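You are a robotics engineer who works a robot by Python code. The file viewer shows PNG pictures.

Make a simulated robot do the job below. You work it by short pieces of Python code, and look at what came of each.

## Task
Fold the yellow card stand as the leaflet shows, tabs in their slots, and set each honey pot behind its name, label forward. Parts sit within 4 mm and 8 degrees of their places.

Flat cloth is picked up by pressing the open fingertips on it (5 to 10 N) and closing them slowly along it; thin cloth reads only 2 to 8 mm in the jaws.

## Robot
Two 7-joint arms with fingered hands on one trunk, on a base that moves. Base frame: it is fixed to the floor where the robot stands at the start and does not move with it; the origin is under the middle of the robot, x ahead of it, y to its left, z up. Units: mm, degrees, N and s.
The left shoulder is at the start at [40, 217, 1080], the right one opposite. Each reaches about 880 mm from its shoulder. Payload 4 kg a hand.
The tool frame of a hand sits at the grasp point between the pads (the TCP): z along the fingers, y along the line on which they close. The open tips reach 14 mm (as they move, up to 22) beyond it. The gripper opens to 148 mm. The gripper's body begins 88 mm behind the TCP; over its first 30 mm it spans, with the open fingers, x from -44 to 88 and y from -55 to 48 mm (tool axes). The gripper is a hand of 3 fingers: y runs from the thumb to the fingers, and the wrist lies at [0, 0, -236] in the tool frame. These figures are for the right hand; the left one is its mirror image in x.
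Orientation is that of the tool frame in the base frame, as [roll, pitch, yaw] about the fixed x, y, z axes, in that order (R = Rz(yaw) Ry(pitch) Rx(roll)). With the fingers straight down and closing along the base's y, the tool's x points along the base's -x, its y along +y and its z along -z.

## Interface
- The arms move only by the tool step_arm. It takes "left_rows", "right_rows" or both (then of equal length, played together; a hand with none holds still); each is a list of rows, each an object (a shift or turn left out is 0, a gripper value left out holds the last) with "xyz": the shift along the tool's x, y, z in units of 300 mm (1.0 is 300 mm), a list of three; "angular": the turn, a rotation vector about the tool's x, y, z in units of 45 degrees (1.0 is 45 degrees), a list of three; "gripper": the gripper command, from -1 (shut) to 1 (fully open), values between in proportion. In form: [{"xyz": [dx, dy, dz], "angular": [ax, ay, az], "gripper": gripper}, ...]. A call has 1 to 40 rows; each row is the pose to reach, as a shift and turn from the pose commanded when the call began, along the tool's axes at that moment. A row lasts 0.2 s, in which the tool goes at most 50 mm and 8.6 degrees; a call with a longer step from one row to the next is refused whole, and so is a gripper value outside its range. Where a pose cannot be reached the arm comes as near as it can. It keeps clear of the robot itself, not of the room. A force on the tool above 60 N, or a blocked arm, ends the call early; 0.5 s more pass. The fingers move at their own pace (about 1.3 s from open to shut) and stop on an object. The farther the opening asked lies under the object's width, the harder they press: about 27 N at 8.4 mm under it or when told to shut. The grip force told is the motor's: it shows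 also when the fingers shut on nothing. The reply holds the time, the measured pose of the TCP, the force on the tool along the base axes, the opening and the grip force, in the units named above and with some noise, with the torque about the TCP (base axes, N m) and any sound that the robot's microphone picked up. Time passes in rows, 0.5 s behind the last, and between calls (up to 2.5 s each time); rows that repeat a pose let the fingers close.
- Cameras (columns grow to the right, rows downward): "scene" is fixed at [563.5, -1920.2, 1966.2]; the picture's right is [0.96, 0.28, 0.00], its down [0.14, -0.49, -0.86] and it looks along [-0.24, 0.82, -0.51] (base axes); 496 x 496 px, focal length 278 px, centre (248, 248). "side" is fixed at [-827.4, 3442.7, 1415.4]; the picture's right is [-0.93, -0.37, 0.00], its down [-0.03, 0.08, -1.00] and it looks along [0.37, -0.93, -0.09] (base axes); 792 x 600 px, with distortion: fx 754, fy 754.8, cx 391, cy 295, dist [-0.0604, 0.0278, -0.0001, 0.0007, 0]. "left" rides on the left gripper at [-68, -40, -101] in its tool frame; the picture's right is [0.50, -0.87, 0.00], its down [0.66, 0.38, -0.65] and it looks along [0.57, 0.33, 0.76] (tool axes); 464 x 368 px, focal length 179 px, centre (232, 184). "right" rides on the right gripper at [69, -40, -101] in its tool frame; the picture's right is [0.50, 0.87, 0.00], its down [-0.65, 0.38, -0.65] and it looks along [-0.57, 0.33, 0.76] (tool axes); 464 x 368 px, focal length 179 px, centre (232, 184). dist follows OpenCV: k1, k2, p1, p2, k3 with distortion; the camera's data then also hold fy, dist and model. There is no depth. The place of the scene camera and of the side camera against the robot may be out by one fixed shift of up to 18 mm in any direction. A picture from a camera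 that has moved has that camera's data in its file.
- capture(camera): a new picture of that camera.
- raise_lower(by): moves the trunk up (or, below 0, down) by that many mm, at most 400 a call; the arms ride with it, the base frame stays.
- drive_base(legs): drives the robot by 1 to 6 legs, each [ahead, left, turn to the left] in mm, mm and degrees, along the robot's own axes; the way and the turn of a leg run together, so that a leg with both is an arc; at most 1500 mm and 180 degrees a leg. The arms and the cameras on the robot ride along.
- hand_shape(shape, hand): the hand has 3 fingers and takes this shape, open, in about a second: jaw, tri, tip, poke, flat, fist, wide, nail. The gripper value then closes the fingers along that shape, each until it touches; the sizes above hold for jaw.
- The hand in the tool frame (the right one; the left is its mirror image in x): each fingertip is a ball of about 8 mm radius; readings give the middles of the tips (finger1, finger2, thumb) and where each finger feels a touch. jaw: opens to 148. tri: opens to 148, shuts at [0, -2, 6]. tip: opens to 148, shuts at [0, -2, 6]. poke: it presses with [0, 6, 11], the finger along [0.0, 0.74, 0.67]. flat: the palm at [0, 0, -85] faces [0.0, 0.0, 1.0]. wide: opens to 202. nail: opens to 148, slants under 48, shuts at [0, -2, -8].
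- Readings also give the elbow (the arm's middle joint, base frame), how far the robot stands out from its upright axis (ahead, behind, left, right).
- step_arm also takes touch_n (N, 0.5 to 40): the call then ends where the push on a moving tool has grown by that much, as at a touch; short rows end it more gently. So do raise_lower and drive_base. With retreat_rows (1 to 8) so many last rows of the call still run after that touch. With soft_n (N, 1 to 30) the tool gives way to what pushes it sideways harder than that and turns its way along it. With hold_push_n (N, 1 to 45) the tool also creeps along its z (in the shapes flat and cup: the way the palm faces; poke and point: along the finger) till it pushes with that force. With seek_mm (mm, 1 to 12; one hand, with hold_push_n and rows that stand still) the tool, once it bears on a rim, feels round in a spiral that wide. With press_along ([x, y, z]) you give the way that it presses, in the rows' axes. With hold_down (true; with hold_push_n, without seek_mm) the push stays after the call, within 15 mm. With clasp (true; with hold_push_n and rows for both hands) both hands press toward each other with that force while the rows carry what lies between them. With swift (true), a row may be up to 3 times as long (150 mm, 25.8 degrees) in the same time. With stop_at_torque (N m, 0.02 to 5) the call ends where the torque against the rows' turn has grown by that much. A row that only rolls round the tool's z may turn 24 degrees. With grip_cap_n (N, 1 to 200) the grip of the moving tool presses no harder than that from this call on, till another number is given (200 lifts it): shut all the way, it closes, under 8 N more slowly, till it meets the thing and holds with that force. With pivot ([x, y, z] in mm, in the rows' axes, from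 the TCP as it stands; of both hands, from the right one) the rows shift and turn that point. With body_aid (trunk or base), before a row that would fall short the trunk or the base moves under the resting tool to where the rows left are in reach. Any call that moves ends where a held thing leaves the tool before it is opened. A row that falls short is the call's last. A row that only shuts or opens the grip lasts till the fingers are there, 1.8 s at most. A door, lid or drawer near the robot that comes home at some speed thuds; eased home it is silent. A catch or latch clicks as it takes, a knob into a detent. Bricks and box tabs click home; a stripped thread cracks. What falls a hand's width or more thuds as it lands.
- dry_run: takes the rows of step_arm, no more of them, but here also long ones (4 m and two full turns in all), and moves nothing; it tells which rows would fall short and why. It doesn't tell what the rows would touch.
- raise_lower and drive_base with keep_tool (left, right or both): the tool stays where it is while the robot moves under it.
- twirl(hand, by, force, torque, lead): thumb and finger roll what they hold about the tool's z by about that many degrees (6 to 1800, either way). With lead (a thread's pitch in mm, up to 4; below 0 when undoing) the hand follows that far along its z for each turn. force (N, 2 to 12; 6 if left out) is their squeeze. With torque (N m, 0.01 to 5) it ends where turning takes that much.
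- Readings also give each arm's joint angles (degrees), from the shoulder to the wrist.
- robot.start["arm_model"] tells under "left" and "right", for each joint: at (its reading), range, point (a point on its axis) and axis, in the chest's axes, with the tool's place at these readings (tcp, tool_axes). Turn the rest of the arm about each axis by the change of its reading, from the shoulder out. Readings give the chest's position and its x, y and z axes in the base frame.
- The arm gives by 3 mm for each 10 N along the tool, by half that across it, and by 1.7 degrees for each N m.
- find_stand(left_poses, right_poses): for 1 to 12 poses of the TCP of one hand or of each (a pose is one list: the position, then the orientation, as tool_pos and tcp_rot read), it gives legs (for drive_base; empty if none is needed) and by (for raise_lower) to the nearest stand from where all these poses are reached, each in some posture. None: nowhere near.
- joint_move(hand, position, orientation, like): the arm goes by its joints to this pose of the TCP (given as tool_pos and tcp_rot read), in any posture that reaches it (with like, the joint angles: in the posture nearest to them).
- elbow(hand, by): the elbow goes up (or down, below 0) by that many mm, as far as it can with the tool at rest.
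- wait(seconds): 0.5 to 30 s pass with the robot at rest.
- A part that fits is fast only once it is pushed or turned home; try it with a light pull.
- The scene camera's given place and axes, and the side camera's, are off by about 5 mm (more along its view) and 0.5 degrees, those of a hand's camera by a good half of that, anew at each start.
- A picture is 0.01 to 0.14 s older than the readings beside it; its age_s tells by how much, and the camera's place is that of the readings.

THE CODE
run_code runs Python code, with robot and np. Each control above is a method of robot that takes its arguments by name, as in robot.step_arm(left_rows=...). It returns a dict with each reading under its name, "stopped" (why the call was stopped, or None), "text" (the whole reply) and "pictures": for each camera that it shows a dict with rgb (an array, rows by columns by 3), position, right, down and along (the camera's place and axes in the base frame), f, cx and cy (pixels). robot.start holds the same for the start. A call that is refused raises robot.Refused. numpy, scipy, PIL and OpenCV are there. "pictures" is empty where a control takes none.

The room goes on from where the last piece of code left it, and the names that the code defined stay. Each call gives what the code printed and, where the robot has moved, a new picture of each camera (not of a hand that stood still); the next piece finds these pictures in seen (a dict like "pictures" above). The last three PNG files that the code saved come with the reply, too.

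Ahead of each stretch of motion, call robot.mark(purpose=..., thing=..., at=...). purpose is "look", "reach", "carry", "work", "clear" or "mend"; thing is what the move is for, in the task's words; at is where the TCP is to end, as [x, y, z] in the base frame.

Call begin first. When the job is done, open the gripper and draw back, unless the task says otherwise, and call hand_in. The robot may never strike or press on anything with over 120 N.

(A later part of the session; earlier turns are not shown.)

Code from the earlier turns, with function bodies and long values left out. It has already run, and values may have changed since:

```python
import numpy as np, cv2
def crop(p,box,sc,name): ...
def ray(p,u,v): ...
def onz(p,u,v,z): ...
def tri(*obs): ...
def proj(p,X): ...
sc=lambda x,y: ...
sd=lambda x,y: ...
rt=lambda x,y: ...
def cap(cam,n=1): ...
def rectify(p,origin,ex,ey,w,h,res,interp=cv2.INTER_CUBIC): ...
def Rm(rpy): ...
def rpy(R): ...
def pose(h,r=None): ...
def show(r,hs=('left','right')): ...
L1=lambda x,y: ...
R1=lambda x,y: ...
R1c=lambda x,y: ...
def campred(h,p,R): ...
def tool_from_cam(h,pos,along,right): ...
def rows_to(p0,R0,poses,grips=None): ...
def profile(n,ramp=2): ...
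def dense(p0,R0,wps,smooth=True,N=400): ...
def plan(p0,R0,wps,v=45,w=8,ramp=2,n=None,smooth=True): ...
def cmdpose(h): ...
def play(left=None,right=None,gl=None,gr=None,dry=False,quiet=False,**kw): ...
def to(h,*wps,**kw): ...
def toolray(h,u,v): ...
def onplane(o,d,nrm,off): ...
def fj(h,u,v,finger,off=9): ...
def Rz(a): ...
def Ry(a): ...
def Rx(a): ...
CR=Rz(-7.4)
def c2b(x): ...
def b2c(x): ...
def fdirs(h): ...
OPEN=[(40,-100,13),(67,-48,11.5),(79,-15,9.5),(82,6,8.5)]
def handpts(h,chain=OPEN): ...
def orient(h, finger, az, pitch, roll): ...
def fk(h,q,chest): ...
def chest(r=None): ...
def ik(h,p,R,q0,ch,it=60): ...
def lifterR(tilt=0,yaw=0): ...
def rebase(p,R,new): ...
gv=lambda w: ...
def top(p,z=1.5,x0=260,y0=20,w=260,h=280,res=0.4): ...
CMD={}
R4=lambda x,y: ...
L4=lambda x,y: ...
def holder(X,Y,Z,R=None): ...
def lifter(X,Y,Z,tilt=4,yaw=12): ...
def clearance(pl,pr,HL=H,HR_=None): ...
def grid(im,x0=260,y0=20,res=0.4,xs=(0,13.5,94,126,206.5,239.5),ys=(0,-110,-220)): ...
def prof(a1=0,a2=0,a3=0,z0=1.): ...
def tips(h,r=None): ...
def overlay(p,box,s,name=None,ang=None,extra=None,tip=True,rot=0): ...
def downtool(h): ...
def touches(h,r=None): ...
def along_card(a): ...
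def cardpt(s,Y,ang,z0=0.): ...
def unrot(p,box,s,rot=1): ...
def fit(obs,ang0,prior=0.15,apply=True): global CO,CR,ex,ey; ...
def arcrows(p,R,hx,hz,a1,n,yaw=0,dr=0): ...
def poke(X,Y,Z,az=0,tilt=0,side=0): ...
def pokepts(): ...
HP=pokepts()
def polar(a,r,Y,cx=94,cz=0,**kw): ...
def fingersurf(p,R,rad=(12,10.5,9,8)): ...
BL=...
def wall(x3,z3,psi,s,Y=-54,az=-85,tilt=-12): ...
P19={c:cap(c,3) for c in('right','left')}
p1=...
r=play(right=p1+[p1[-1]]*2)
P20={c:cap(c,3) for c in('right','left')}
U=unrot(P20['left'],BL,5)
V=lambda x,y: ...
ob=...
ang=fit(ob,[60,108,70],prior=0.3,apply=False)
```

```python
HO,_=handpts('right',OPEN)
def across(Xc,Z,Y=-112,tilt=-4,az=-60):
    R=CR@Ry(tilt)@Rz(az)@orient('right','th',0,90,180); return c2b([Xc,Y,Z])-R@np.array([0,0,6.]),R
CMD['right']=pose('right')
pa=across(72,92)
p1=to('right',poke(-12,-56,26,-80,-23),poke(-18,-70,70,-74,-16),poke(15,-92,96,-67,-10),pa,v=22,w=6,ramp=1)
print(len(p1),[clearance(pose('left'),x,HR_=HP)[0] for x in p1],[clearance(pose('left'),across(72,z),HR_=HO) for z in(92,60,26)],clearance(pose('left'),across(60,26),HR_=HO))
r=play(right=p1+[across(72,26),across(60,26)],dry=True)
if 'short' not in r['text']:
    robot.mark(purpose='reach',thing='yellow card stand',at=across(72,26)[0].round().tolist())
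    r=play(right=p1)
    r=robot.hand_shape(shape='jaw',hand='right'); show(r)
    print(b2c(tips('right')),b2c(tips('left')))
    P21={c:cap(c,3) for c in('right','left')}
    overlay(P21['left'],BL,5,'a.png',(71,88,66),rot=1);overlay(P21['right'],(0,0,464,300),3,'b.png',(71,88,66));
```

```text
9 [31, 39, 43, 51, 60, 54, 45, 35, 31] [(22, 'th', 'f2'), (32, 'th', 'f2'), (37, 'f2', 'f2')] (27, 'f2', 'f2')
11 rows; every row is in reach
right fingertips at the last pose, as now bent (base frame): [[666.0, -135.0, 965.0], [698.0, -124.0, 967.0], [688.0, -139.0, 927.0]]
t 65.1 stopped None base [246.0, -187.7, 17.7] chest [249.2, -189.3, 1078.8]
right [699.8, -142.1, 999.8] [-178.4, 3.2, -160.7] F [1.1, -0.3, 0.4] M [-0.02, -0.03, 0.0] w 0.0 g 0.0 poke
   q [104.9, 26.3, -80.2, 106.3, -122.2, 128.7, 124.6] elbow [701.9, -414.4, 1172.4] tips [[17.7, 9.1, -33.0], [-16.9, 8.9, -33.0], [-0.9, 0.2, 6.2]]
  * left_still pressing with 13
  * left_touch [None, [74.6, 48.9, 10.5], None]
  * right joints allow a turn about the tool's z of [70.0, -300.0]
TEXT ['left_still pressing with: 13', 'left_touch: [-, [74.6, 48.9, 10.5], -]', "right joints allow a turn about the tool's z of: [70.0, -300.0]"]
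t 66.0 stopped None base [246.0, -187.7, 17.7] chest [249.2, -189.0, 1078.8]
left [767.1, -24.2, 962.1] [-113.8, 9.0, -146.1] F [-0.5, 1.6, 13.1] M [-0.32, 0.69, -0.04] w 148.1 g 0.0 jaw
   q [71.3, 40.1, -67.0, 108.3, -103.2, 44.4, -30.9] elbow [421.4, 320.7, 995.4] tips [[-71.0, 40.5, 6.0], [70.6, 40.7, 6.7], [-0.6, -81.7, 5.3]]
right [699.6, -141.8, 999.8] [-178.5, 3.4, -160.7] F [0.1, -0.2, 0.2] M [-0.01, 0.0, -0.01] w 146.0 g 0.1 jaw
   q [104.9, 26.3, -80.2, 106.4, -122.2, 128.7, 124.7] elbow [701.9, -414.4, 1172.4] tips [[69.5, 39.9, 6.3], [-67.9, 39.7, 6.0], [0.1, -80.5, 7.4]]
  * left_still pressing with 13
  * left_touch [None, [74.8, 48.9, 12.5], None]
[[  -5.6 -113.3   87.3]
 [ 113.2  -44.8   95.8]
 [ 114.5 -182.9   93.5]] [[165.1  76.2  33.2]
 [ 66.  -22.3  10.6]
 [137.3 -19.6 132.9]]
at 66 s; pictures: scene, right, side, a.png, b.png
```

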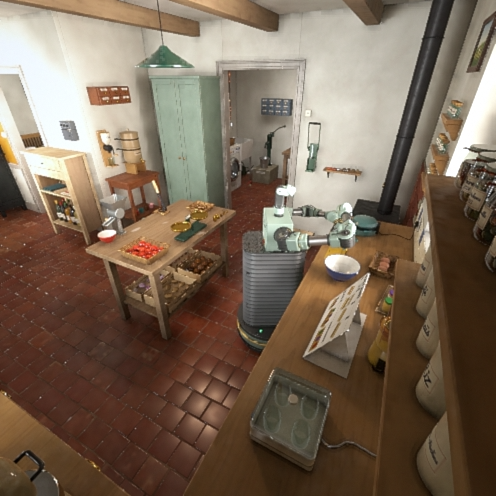

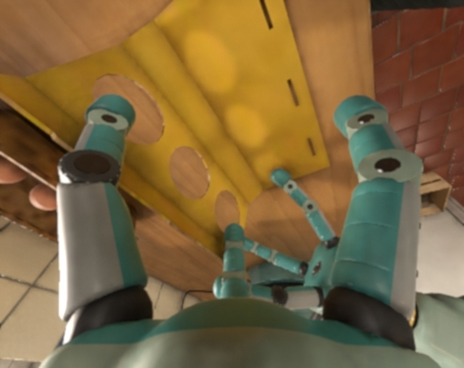

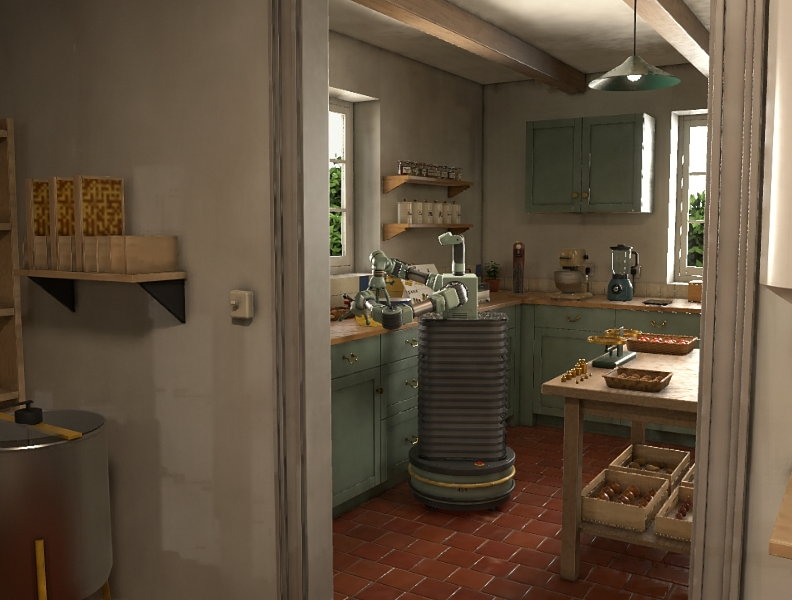

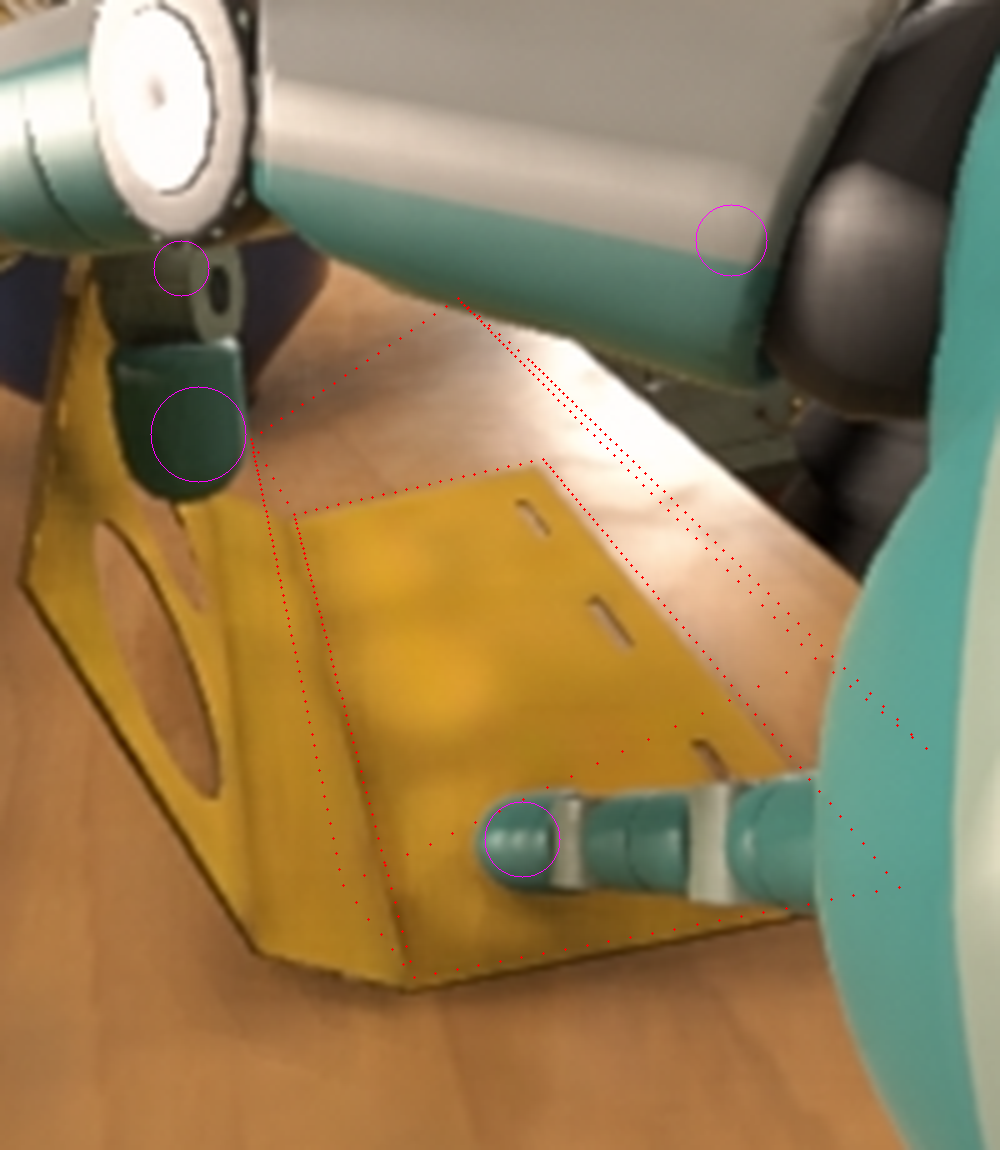

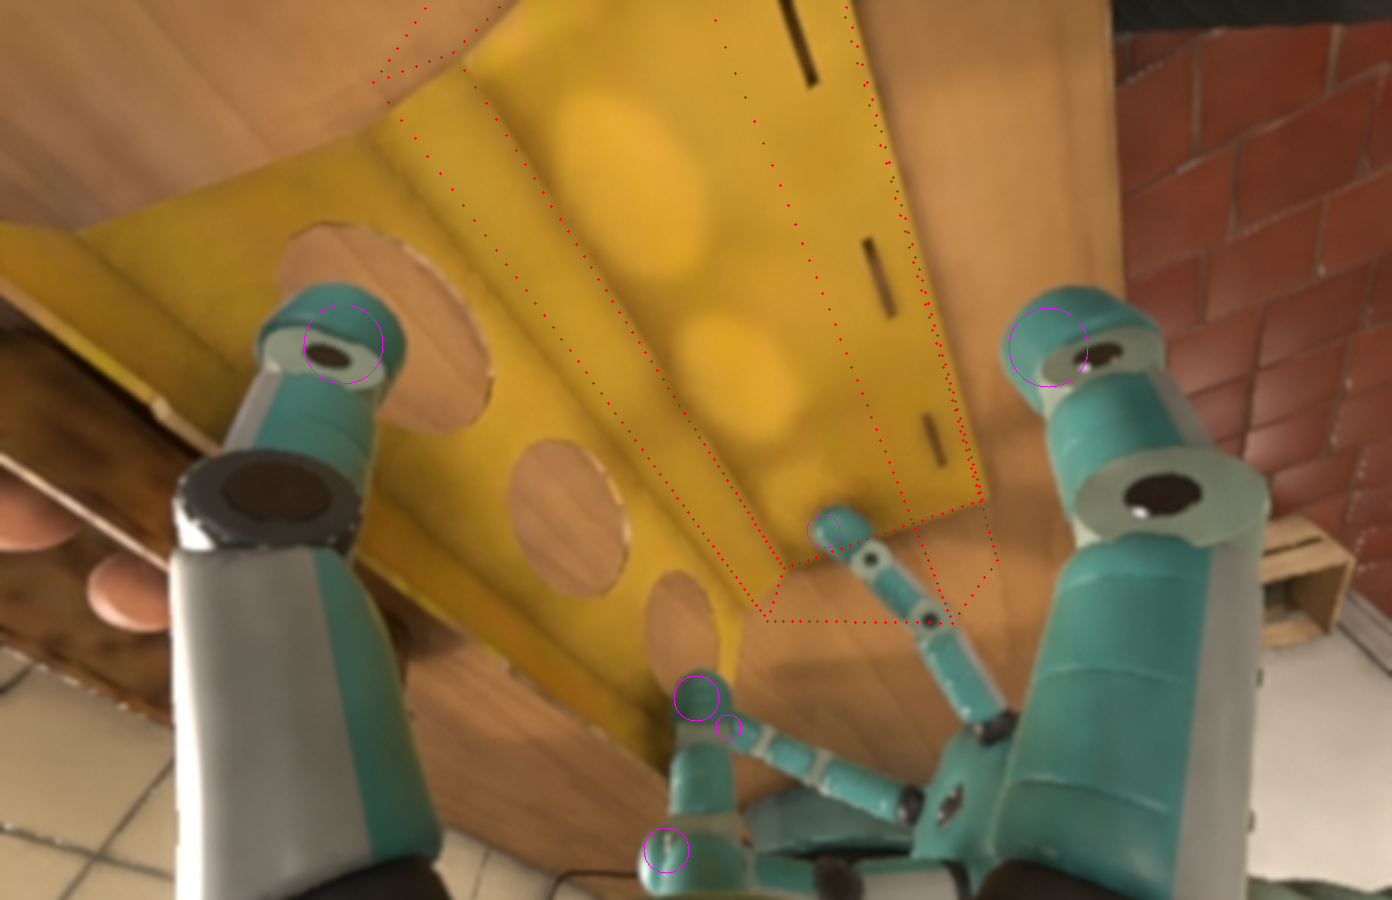

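```python
U=unrot(P21['left'],BL,5); V=lambda x,y:(P21['right'],x/3,y/3)
ob=[(U(257,950),'c2',0),(U(409,990),'c1',0),(U(22,583),'c3',0),(U(540,462),'f',-220),(U(296,516),'c1',-220),(U(612,622),'slot',-110),(U(534,518),'slot',-180),(V(880,278),'slot',-110),(V(935,440),'slot',-40),(V(987,499),'f',0),(V(466,68),'c1',-220),(V(362,133),'c2',-220),(V(75,231),'c3',-220),(V(571,520),'hole',-110),(V(158,408),'e',-194),(V(507,665),'e',-96)]
ang=fit(ob,[30,45,66],prior=0.2,apply=True); print(prof(*ang)); print(b2c(tips('right')))
overlay(P21['left'],(170,100,400,330),5,'a.png',ang,rot=1);overlay(P21['right'],(0,0,464,368),3,'b.png',ang);
ps=cap('side',4); overlay(ps,(335,270,425,340),12,'c.png',None,tip=False);
```

```text
shift [-0.4  0.3  0.2] angles [26.  50.6 39.6] rms px 4.36
[[  0.    1. ]
 [ 94.    1. ]
 [122.8  15. ]
 [141.4  93.3]
 [126.8 122.9]]
[[  -5.6 -113.6   87.3]
 [ 113.4  -45.5   95.8]
 [ 114.3 -183.6   93.5]]
at 66 s; pictures: a.png, b.png, c.png
```

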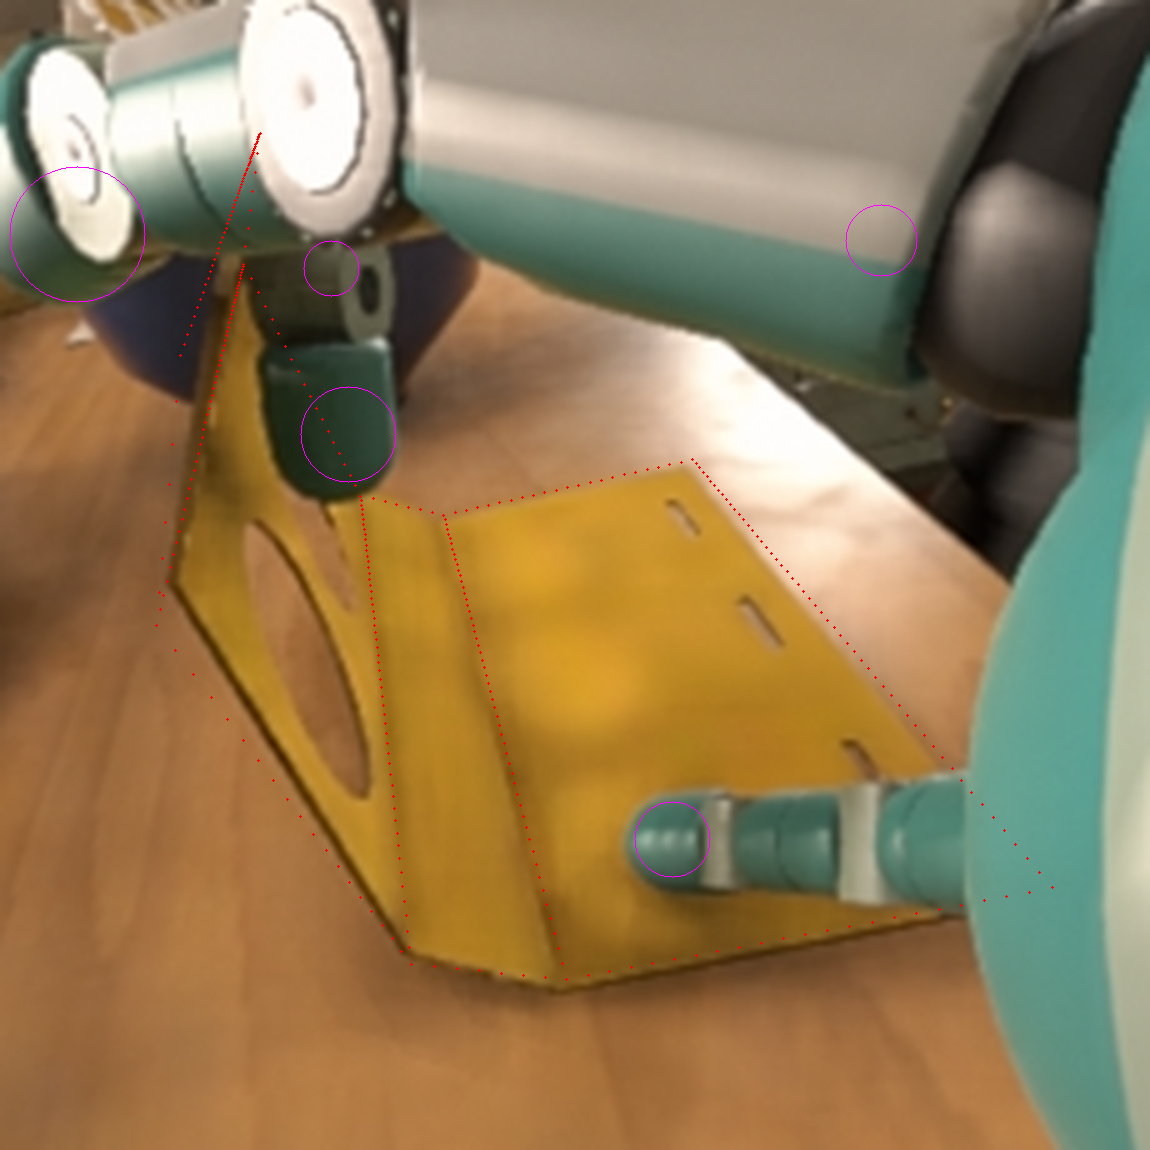

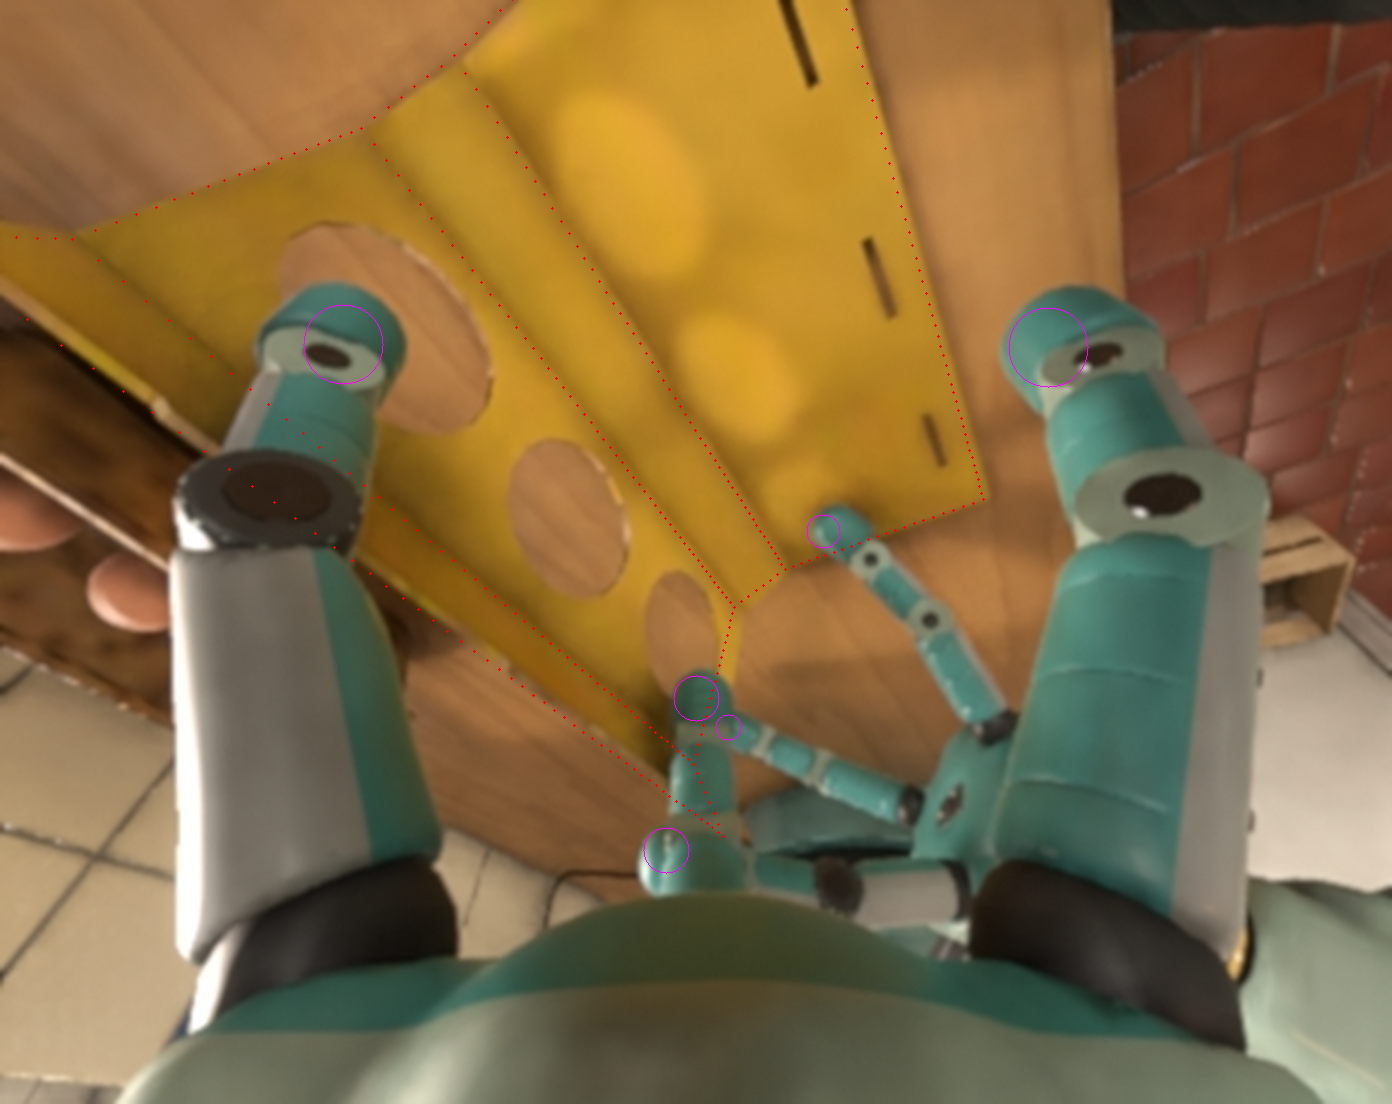

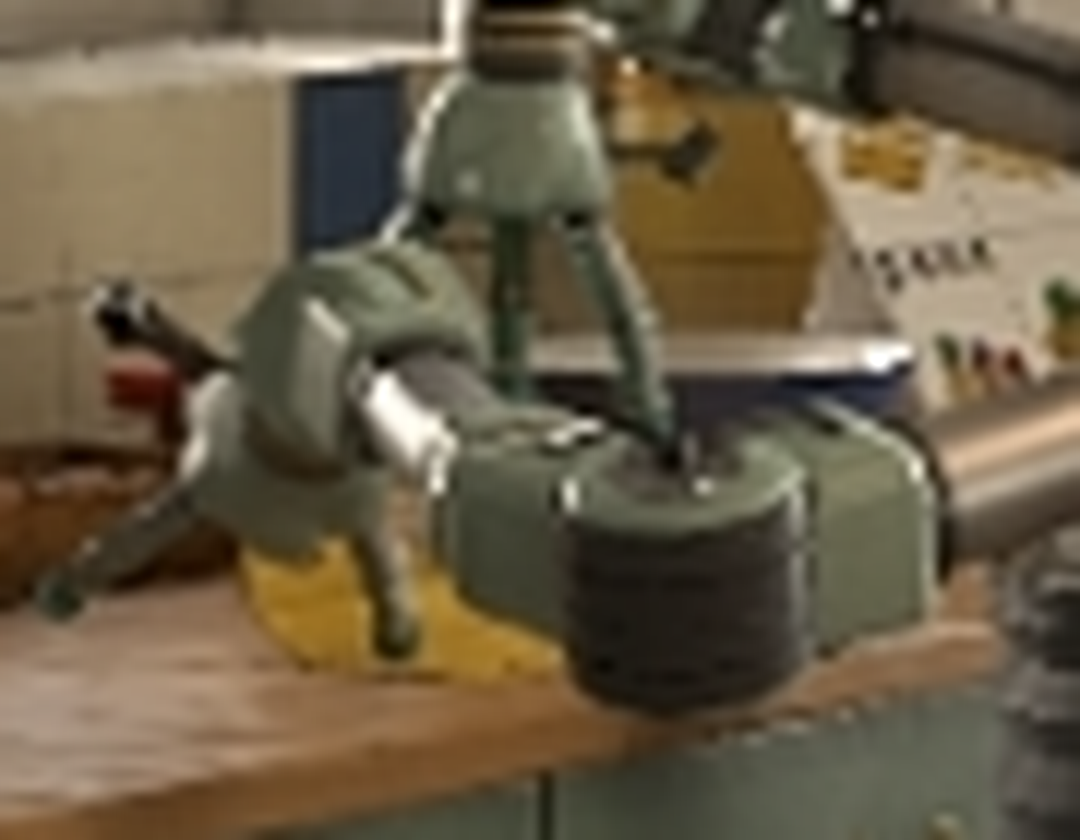

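```python
U=unrot(P21['left'],BL,5); V=lambda x,y:(P21['right'],x/3,y/3)
ob=[(U(257,950),'c2',0),(U(409,990),'c1',0),(U(22,583),'c3',0),(U(540,462),'f',-220),(U(296,516),'c1',-220),(U(612,622),'slot',-110),(U(534,518),'slot',-180),(V(880,278),'slot',-110),(V(935,440),'slot',-40),(V(987,499),'f',0),(V(466,68),'c1',-220),(V(362,133),'c2',-220),(V(75,231),'c3',-220),(V(571,520),'hole',-110)]
fit(ob,[28,50,45],prior=0.2,apply=False)
for y1,y2 in((-194,-96),(-166,-96),(-194,-124),(-166,-124)):
    print(y1,y2); a_=fit(ob+[(V(158,408),'e',y1),(V(507,665),'e',y2)],[28,50,45],prior=0.2,apply=False); print(prof(*a_)[3:])
```

```text
shift [ 0.8  1.8 -0.2] angles [36.4 42.4 45. ] rms px 1.39
-194 -96
shift [-0.  0.  0.] angles [26.  50.6 39.6] rms px 4.36
[[141.4  93.3]
 [126.8 122.9]]
-166 -96
shift [ 1.  -5.8 -0.3] angles [14.8 61.5 22.6] rms px 9.74
[[144.   87.4]
 [138.8 120. ]]
-194 -124
shift [ 1.   2.8 -0.2] angles [39.1 40.  41.4] rms px 1.68
[[134.1 100.2]
 [117.4 128.7]]
-166 -124
shift [ 0.5 -4.  -0. ] angles [25.6 52.7 31.3] rms px 10.6
[[139.2  93.7]
 [128.1 124.8]]
at 66 s; pictures: none, as the robot has not moved
```

```python
ang=fit(ob+[(V(158,408),'e',-194),(V(507,665),'e',-124)],[39,40,41],prior=0.6,apply=True)
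def springshape(f,s=17,th0=(39,41,41)):
    a=np.array(th0,float)
    for _ in range(60):
        q=prof(*a); psi=np.radians(a.sum()); c=q[3]+s*np.array([np.cos(psi),np.sin(psi)]); nn=np.array([-np.sin(psi),np.cos(psi)])
        M=np.array([(c-q[i])[0]*nn[1]-(c-q[i])[1]*nn[0] for i in(1,2,3)])
        a=0.5*a+0.5*(np.array(th0)+f*M)
    return a,c-9.5*nn
def grasp(FX,FZ,w=148,Y=-120,tilt=0,az=-60):
    R=CR@Ry(tilt)@Rz(az)@orient('right','th',0,90,180)
    return c2b([FX,Y,FZ])-R@(fdirs('right')['f1']*(8+w/2)+[0,0,6]),R
for f in(0,.1,.2,.3,.4,.5,.6,.7,.8,.9,1.0,1.1): a,c=springshape(f); print(f,a,a[:2].sum(),c)
CMD['right']=pose('right')
p1=to('right',grasp(-16,100,tilt=-3),grasp(-12,156),grasp(140,156),grasp(144,130),v=38,ramp=1)
p1+=[grasp(*springshape(f)[1]) for f in(0,.07,.16,.26,.36,.44)]
print(len(p1),[clearance(pose('left'),x,HR_=HO)[0] for x in p1]); print(np.array([b2c(p+R@[71,41,6]) for p,R in p1])[:,[0,2]].T)
r=play(right=p1+[grasp(0,40),grasp(3,16,119,tilt=-6)],dry=True)
```

```text
shift [ 0.9  2.7 -0.1] angles [39.  40.  41.5] rms px 1.68
0 [39. 41. 41.] 80.0 [132.2 119.9]
0.1 [46.5 48.6 42.7] 95.15862864952045 [102.5 122.9]
0.2 [52.8 55.9 44.4] 108.6613552913445 [ 76.8 118.9]
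0.3 [57.7 62.8 46.1] 120.57446506831778 [ 55.8 110.5]
0.4 [61.6 69.4 47.8] 131.0021109581274 [39.6 99.7]
0.5 [64.4 75.6 49.5] 140.071282439411 [27.7 88.1]
0.6 [66.5 81.5 51.2] 147.91789332262925 [19.4 76.5]
0.7 [67.8 86.9 52.9] 154.6748385079338 [13.9 65.6]
0.8 [68.6 91.9 54.6] 160.46253054492811 [10.5 55.7]
0.9 [68.9 96.5 56.3] 165.382115517349 [ 8.6 47. ]
1.0 [ 68.9 100.7  58. ] 169.5113093490783 [ 7.9 39.4]
1.1 [ 68.5 104.4  59.7] 172.90260375538818 [ 8. 33.]
14 [24, 21, 18, 29, 56, 85, 81, 80, 79, 82, 59, 38, 23, 18]
[[-15.6 -13.1  10.   44.3  78.7 113.  141.4 144.  132.2 111.1  86.5  63.6
   45.5  34.4]
 [103.5 140.6 156.  156.  156.  156.  147.  130.  119.9 122.8 121.2 114.3
  104.2  95.1]]
16 rows; every row is in reach
right fingertips at the last pose, as now bent (base frame): [[618.0, -129.0, 914.0], [747.0, -83.0, 926.0], [722.0, -220.0, 927.0]]
at 66 s; pictures: scene, side
```

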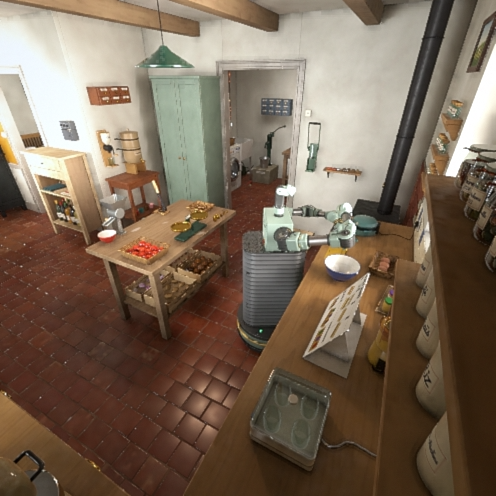

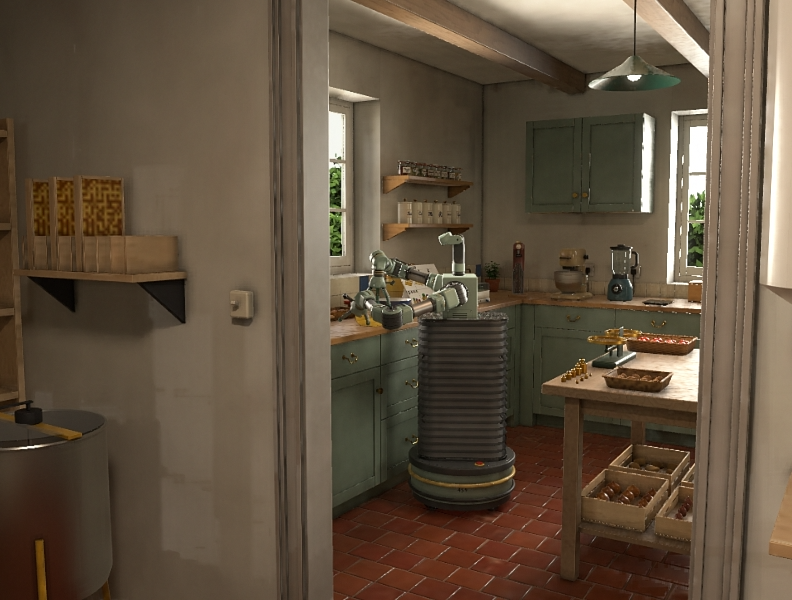

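```python
p1=to('right',grasp(-16,100,tilt=-3),grasp(-12,156),grasp(140,156),grasp(144,130),v=38,ramp=1)
p1+=[grasp(*springshape(f)[1]) for f in(0,.05,.11,.18,.26,.34,.42,.48)]
robot.mark(purpose='mend',thing='yellow card stand',at=p1[-1][0].round().tolist())
r=play(right=p1); show(r,['left'])
print(b2c(tips('right')),b2c(tips('left'))); print(touches('right'),touches('left'))
P22={c:cap(c,3) for c in('right','left')}
a_=springshape(.48)[0]
overlay(P22['left'],BL,5,'a.png',a_,rot=1);overlay(P22['right'],(0,0,464,300),3,'b.png',a_);
```

```text
t 69.8 stopped None base [246.0, -187.7, 17.7] chest [249.6, -189.4, 1076.9]
right [737.1, -151.7, 995.9] [-179.7, 0.1, -160.7] F [0.3, 0.8, 0.6] M [0.02, 0.02, -0.03] w 148.0 g 0.1 jaw
   q [105.1, 27.8, -83.1, 97.5, -120.4, 127.7, 115.1] elbow [703.0, -420.7, 1169.8] tips [[71.1, 40.8, 6.3], [-71.4, 40.2, 6.4], [0.3, -82.4, 5.8]]
  * left_still pressing with 13
  * left_touch [None, [75.4, 48.1, 12.1], None]
  * right_touch [[71.1, 40.4, 14.4], None, None]
  * right joints allow a turn about the tool's z of [80.0, -290.0]
TEXT ['left_still pressing with: 13', 'left_touch: [-, [75.4, 48.1, 12.1], -]', 'right_touch: [[71.1, 40.4, 14.4], -, -]', "right joints allow a turn about the tool's z of: [80.0, -290.0]"]
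t 69.8 stopped None base [246.0, -187.7, 17.7] chest [249.6, -189.4, 1076.9]
left [769.1, -24.6, 961.2] [-113.9, 9.0, -146.1] F [0.2, 0.8, 13.3] M [-0.36, 0.79, -0.04] w 148.1 g 0.1 jaw
   q [71.4, 40.2, -67.0, 108.3, -103.1, 44.4, -30.9] elbow [421.4, 320.7, 995.4] tips [[-71.0, 40.5, 6.0], [70.6, 40.7, 6.7], [-0.6, -81.7, 5.3]]
  * left_still pressing with 13
  * left_touch [None, [75.4, 48.1, 12.1], None]
  * right_touch [[71.1, 40.4, 14.4], None, None]
  * right joints allow a turn about the tool's z of [80.0, -290.0]
[[  30.1 -119.2   88.3]
 [ 153.8  -48.4   88.4]
 [ 153.  -190.4   89.5]] [[166.5  73.3  32.3]
 [ 67.4 -25.3   9.7]
 [138.9 -22.7 131.9]]
[array([  30.4, -119.6,   80.2]), None, None] [None, array([ 66.4, -29. ,   0.1]), None]
at 70 s; pictures: scene, right, side, a.png, b.png
```

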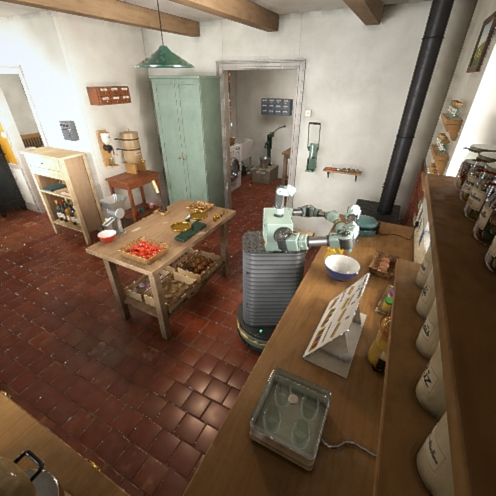

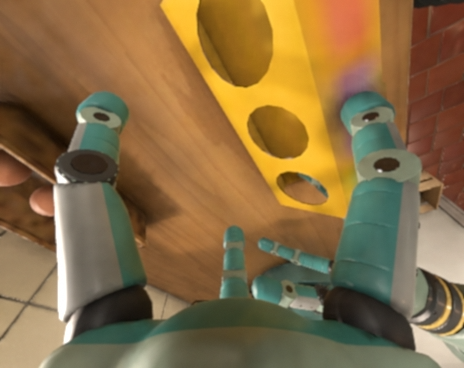

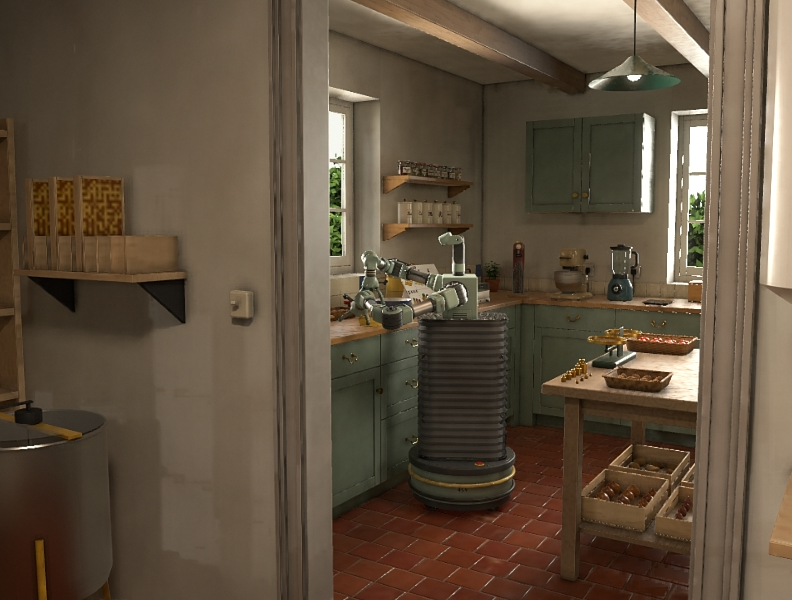

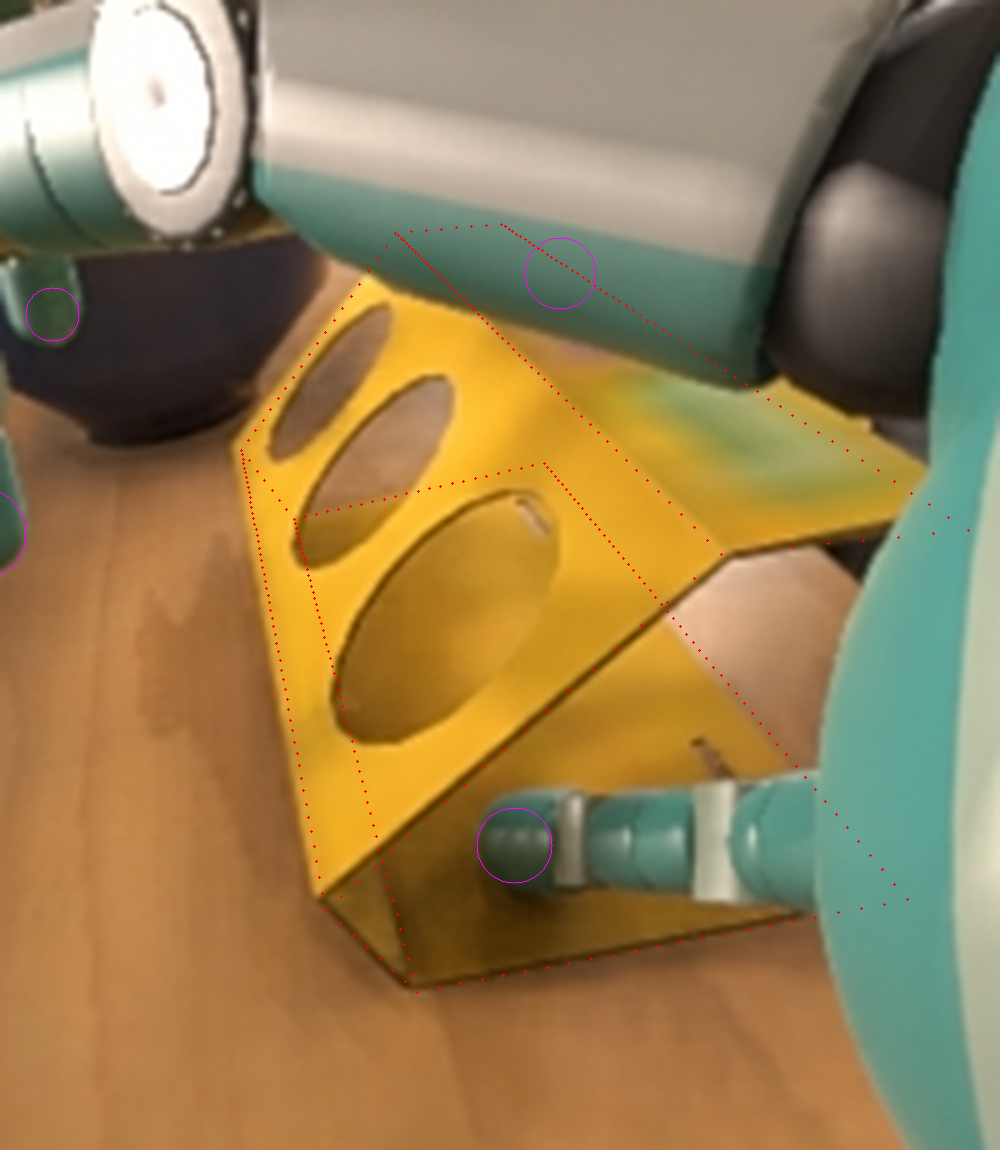

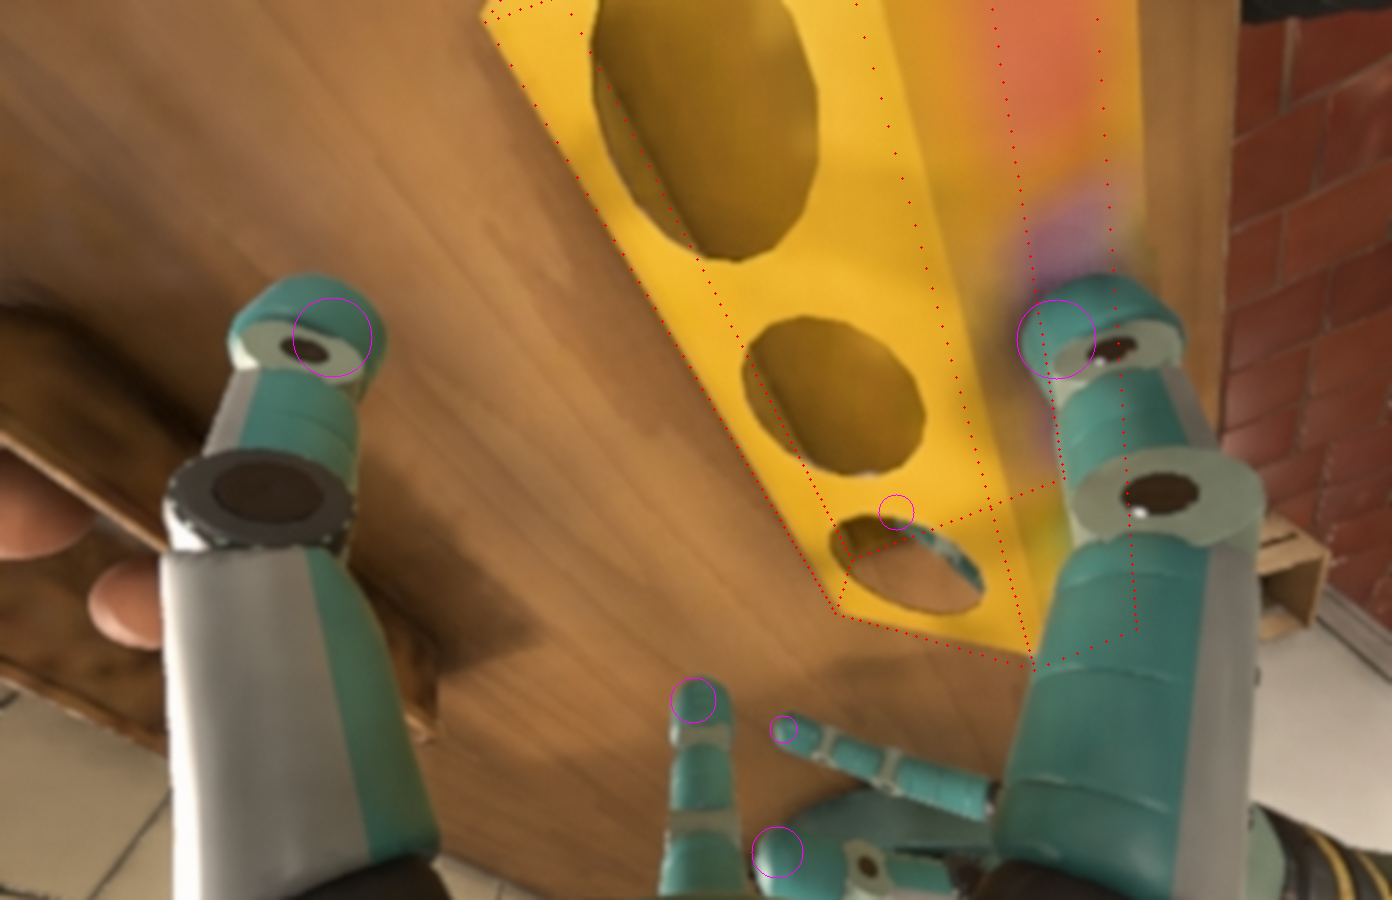

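```python
def FB(F,B,Y=-120):
    d=np.array(B,float)-F; w=min(148,2*(np.linalg.norm(d)/1.5-8)); return grasp(F[0],F[1],w,Y,tilt=-np.degrees(np.arctan2(d[1],d[0]))),w
seq=[((22,81),(145,81)),((14,68),(137,68)),((9,55),(132,54)),((5.5,44),(128.5,42)),((3.5,36),(126,33)),((2,31),(120,28)),((0,27),(113,26)),((-2,24),(107,26)),((-2,21),(104,26)),((-1,18.5),(103,26)),((0,17),(103,26))]
pw=[FB(*x) for x in seq]; p1=[x[0] for x in pw]; g=[gv(x[1]) for x in pw]; print([round(x[1]) for x in pw])
print([clearance(pose('left'),x,HR_=HO)[0] for x in p1])
robot.mark(purpose='work',thing='yellow card stand',at=p1[-1][0].round().tolist())
r=play(right=p1+[p1[-1]],gr=g); show(r,['left'])
print(b2c(tips('right')),b2c(tips('left'))); print(touches('right'),touches('left'))
P23={c:cap(c,3) for c in('right','left')}
overlay(P23['left'],BL,5,'a.png',(90,87,78),rot=1);overlay(P23['right'],(0,0,464,300),3,'b.png',(90,87,78));
```

```text
[148, 148, 148, 148, 147, 141, 135, 129, 125, 123, 122]
[16, 21, 27, 33, 38, 42, 41, 37, 35, 35, 35]
t 72.8 stopped None base [246.0, -187.7, 17.7] chest [249.9, -189.4, 1076.9]
right [694.3, -143.7, 928.5] [-177.3, 4.1, -160.8] F [2.3, 0.2, -0.1] M [0.01, 0.03, -0.05] w 97.9 g 5.9 jaw
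   q [97.3, 26.9, -82.5, 112.9, -127.5, 123.8, 132.0] elbow [711.2, -413.8, 1125.8] tips [[44.5, 26.6, 7.2], [-47.2, 22.3, 6.5], [0.6, -55.2, 6.9]]
  * left_still pressing with 13
  * left_touch [None, [75.5, 48.4, 11.2], None]
  * right_touch [[48.9, 29.3, -20.4], [-42.3, 25.8, 5.7], [5.1, -51.9, -0.3]]
  * right joints allow a turn about the tool's z of [60.0, -310.0]
TEXT ['left_still pressing with: 13', 'left_touch: [-, [75.5, 48.4, 11.2], -]', 'right_touch: [[48.9, 29.3, -20.4], [-42.3, 25.8, 5.7], [5.1, -51.9, -0.3]]', "right joints allow a turn about the tool's z of: [60.0, -310.0]"]
t 72.8 stopped None base [246.0, -187.7, 17.7] chest [249.9, -189.4, 1076.9]
left [767.1, -24.1, 960.9] [-113.8, 8.9, -146.1] F [-0.4, -0.1, 11.9] M [-0.36, 0.85, -0.05] w 147.5 g 0.0 jaw
   q [71.2, 40.2, -67.0, 108.4, -103.1, 44.3, -30.7] elbow [422.5, 319.3, 995.5] tips [[-71.0, 40.5, 6.0], [71.9, 42.2, 5.0], [-0.6, -81.7, 5.3]]
  * left_still pressing with 13
  * left_touch [None, [75.5, 48.4, 11.2], None]
  * right_touch [[48.9, 29.3, -20.4], [-42.3, 25.8, 5.7], [5.1, -51.9, -0.3]]
  * right joints allow a turn about the tool's z of [60.0, -310.0]
[[  17.5 -118.1   15.9]
 [  98.8  -76.2   23.4]
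 [  95.9 -167.2   23.2]] [[164.5  73.3  31.9]
 [ 63.  -24.6   8.6]
 [136.8 -22.4 131.7]]
[array([  10. , -117.8,   43. ]), array([ 92.8, -75.6,  23.6]), array([  89.8, -166.6,   29.9])] [None, array([ 63.6, -28.4,   0. ]), None]
at 73 s; pictures: scene, right, side, a.png, b.png
```

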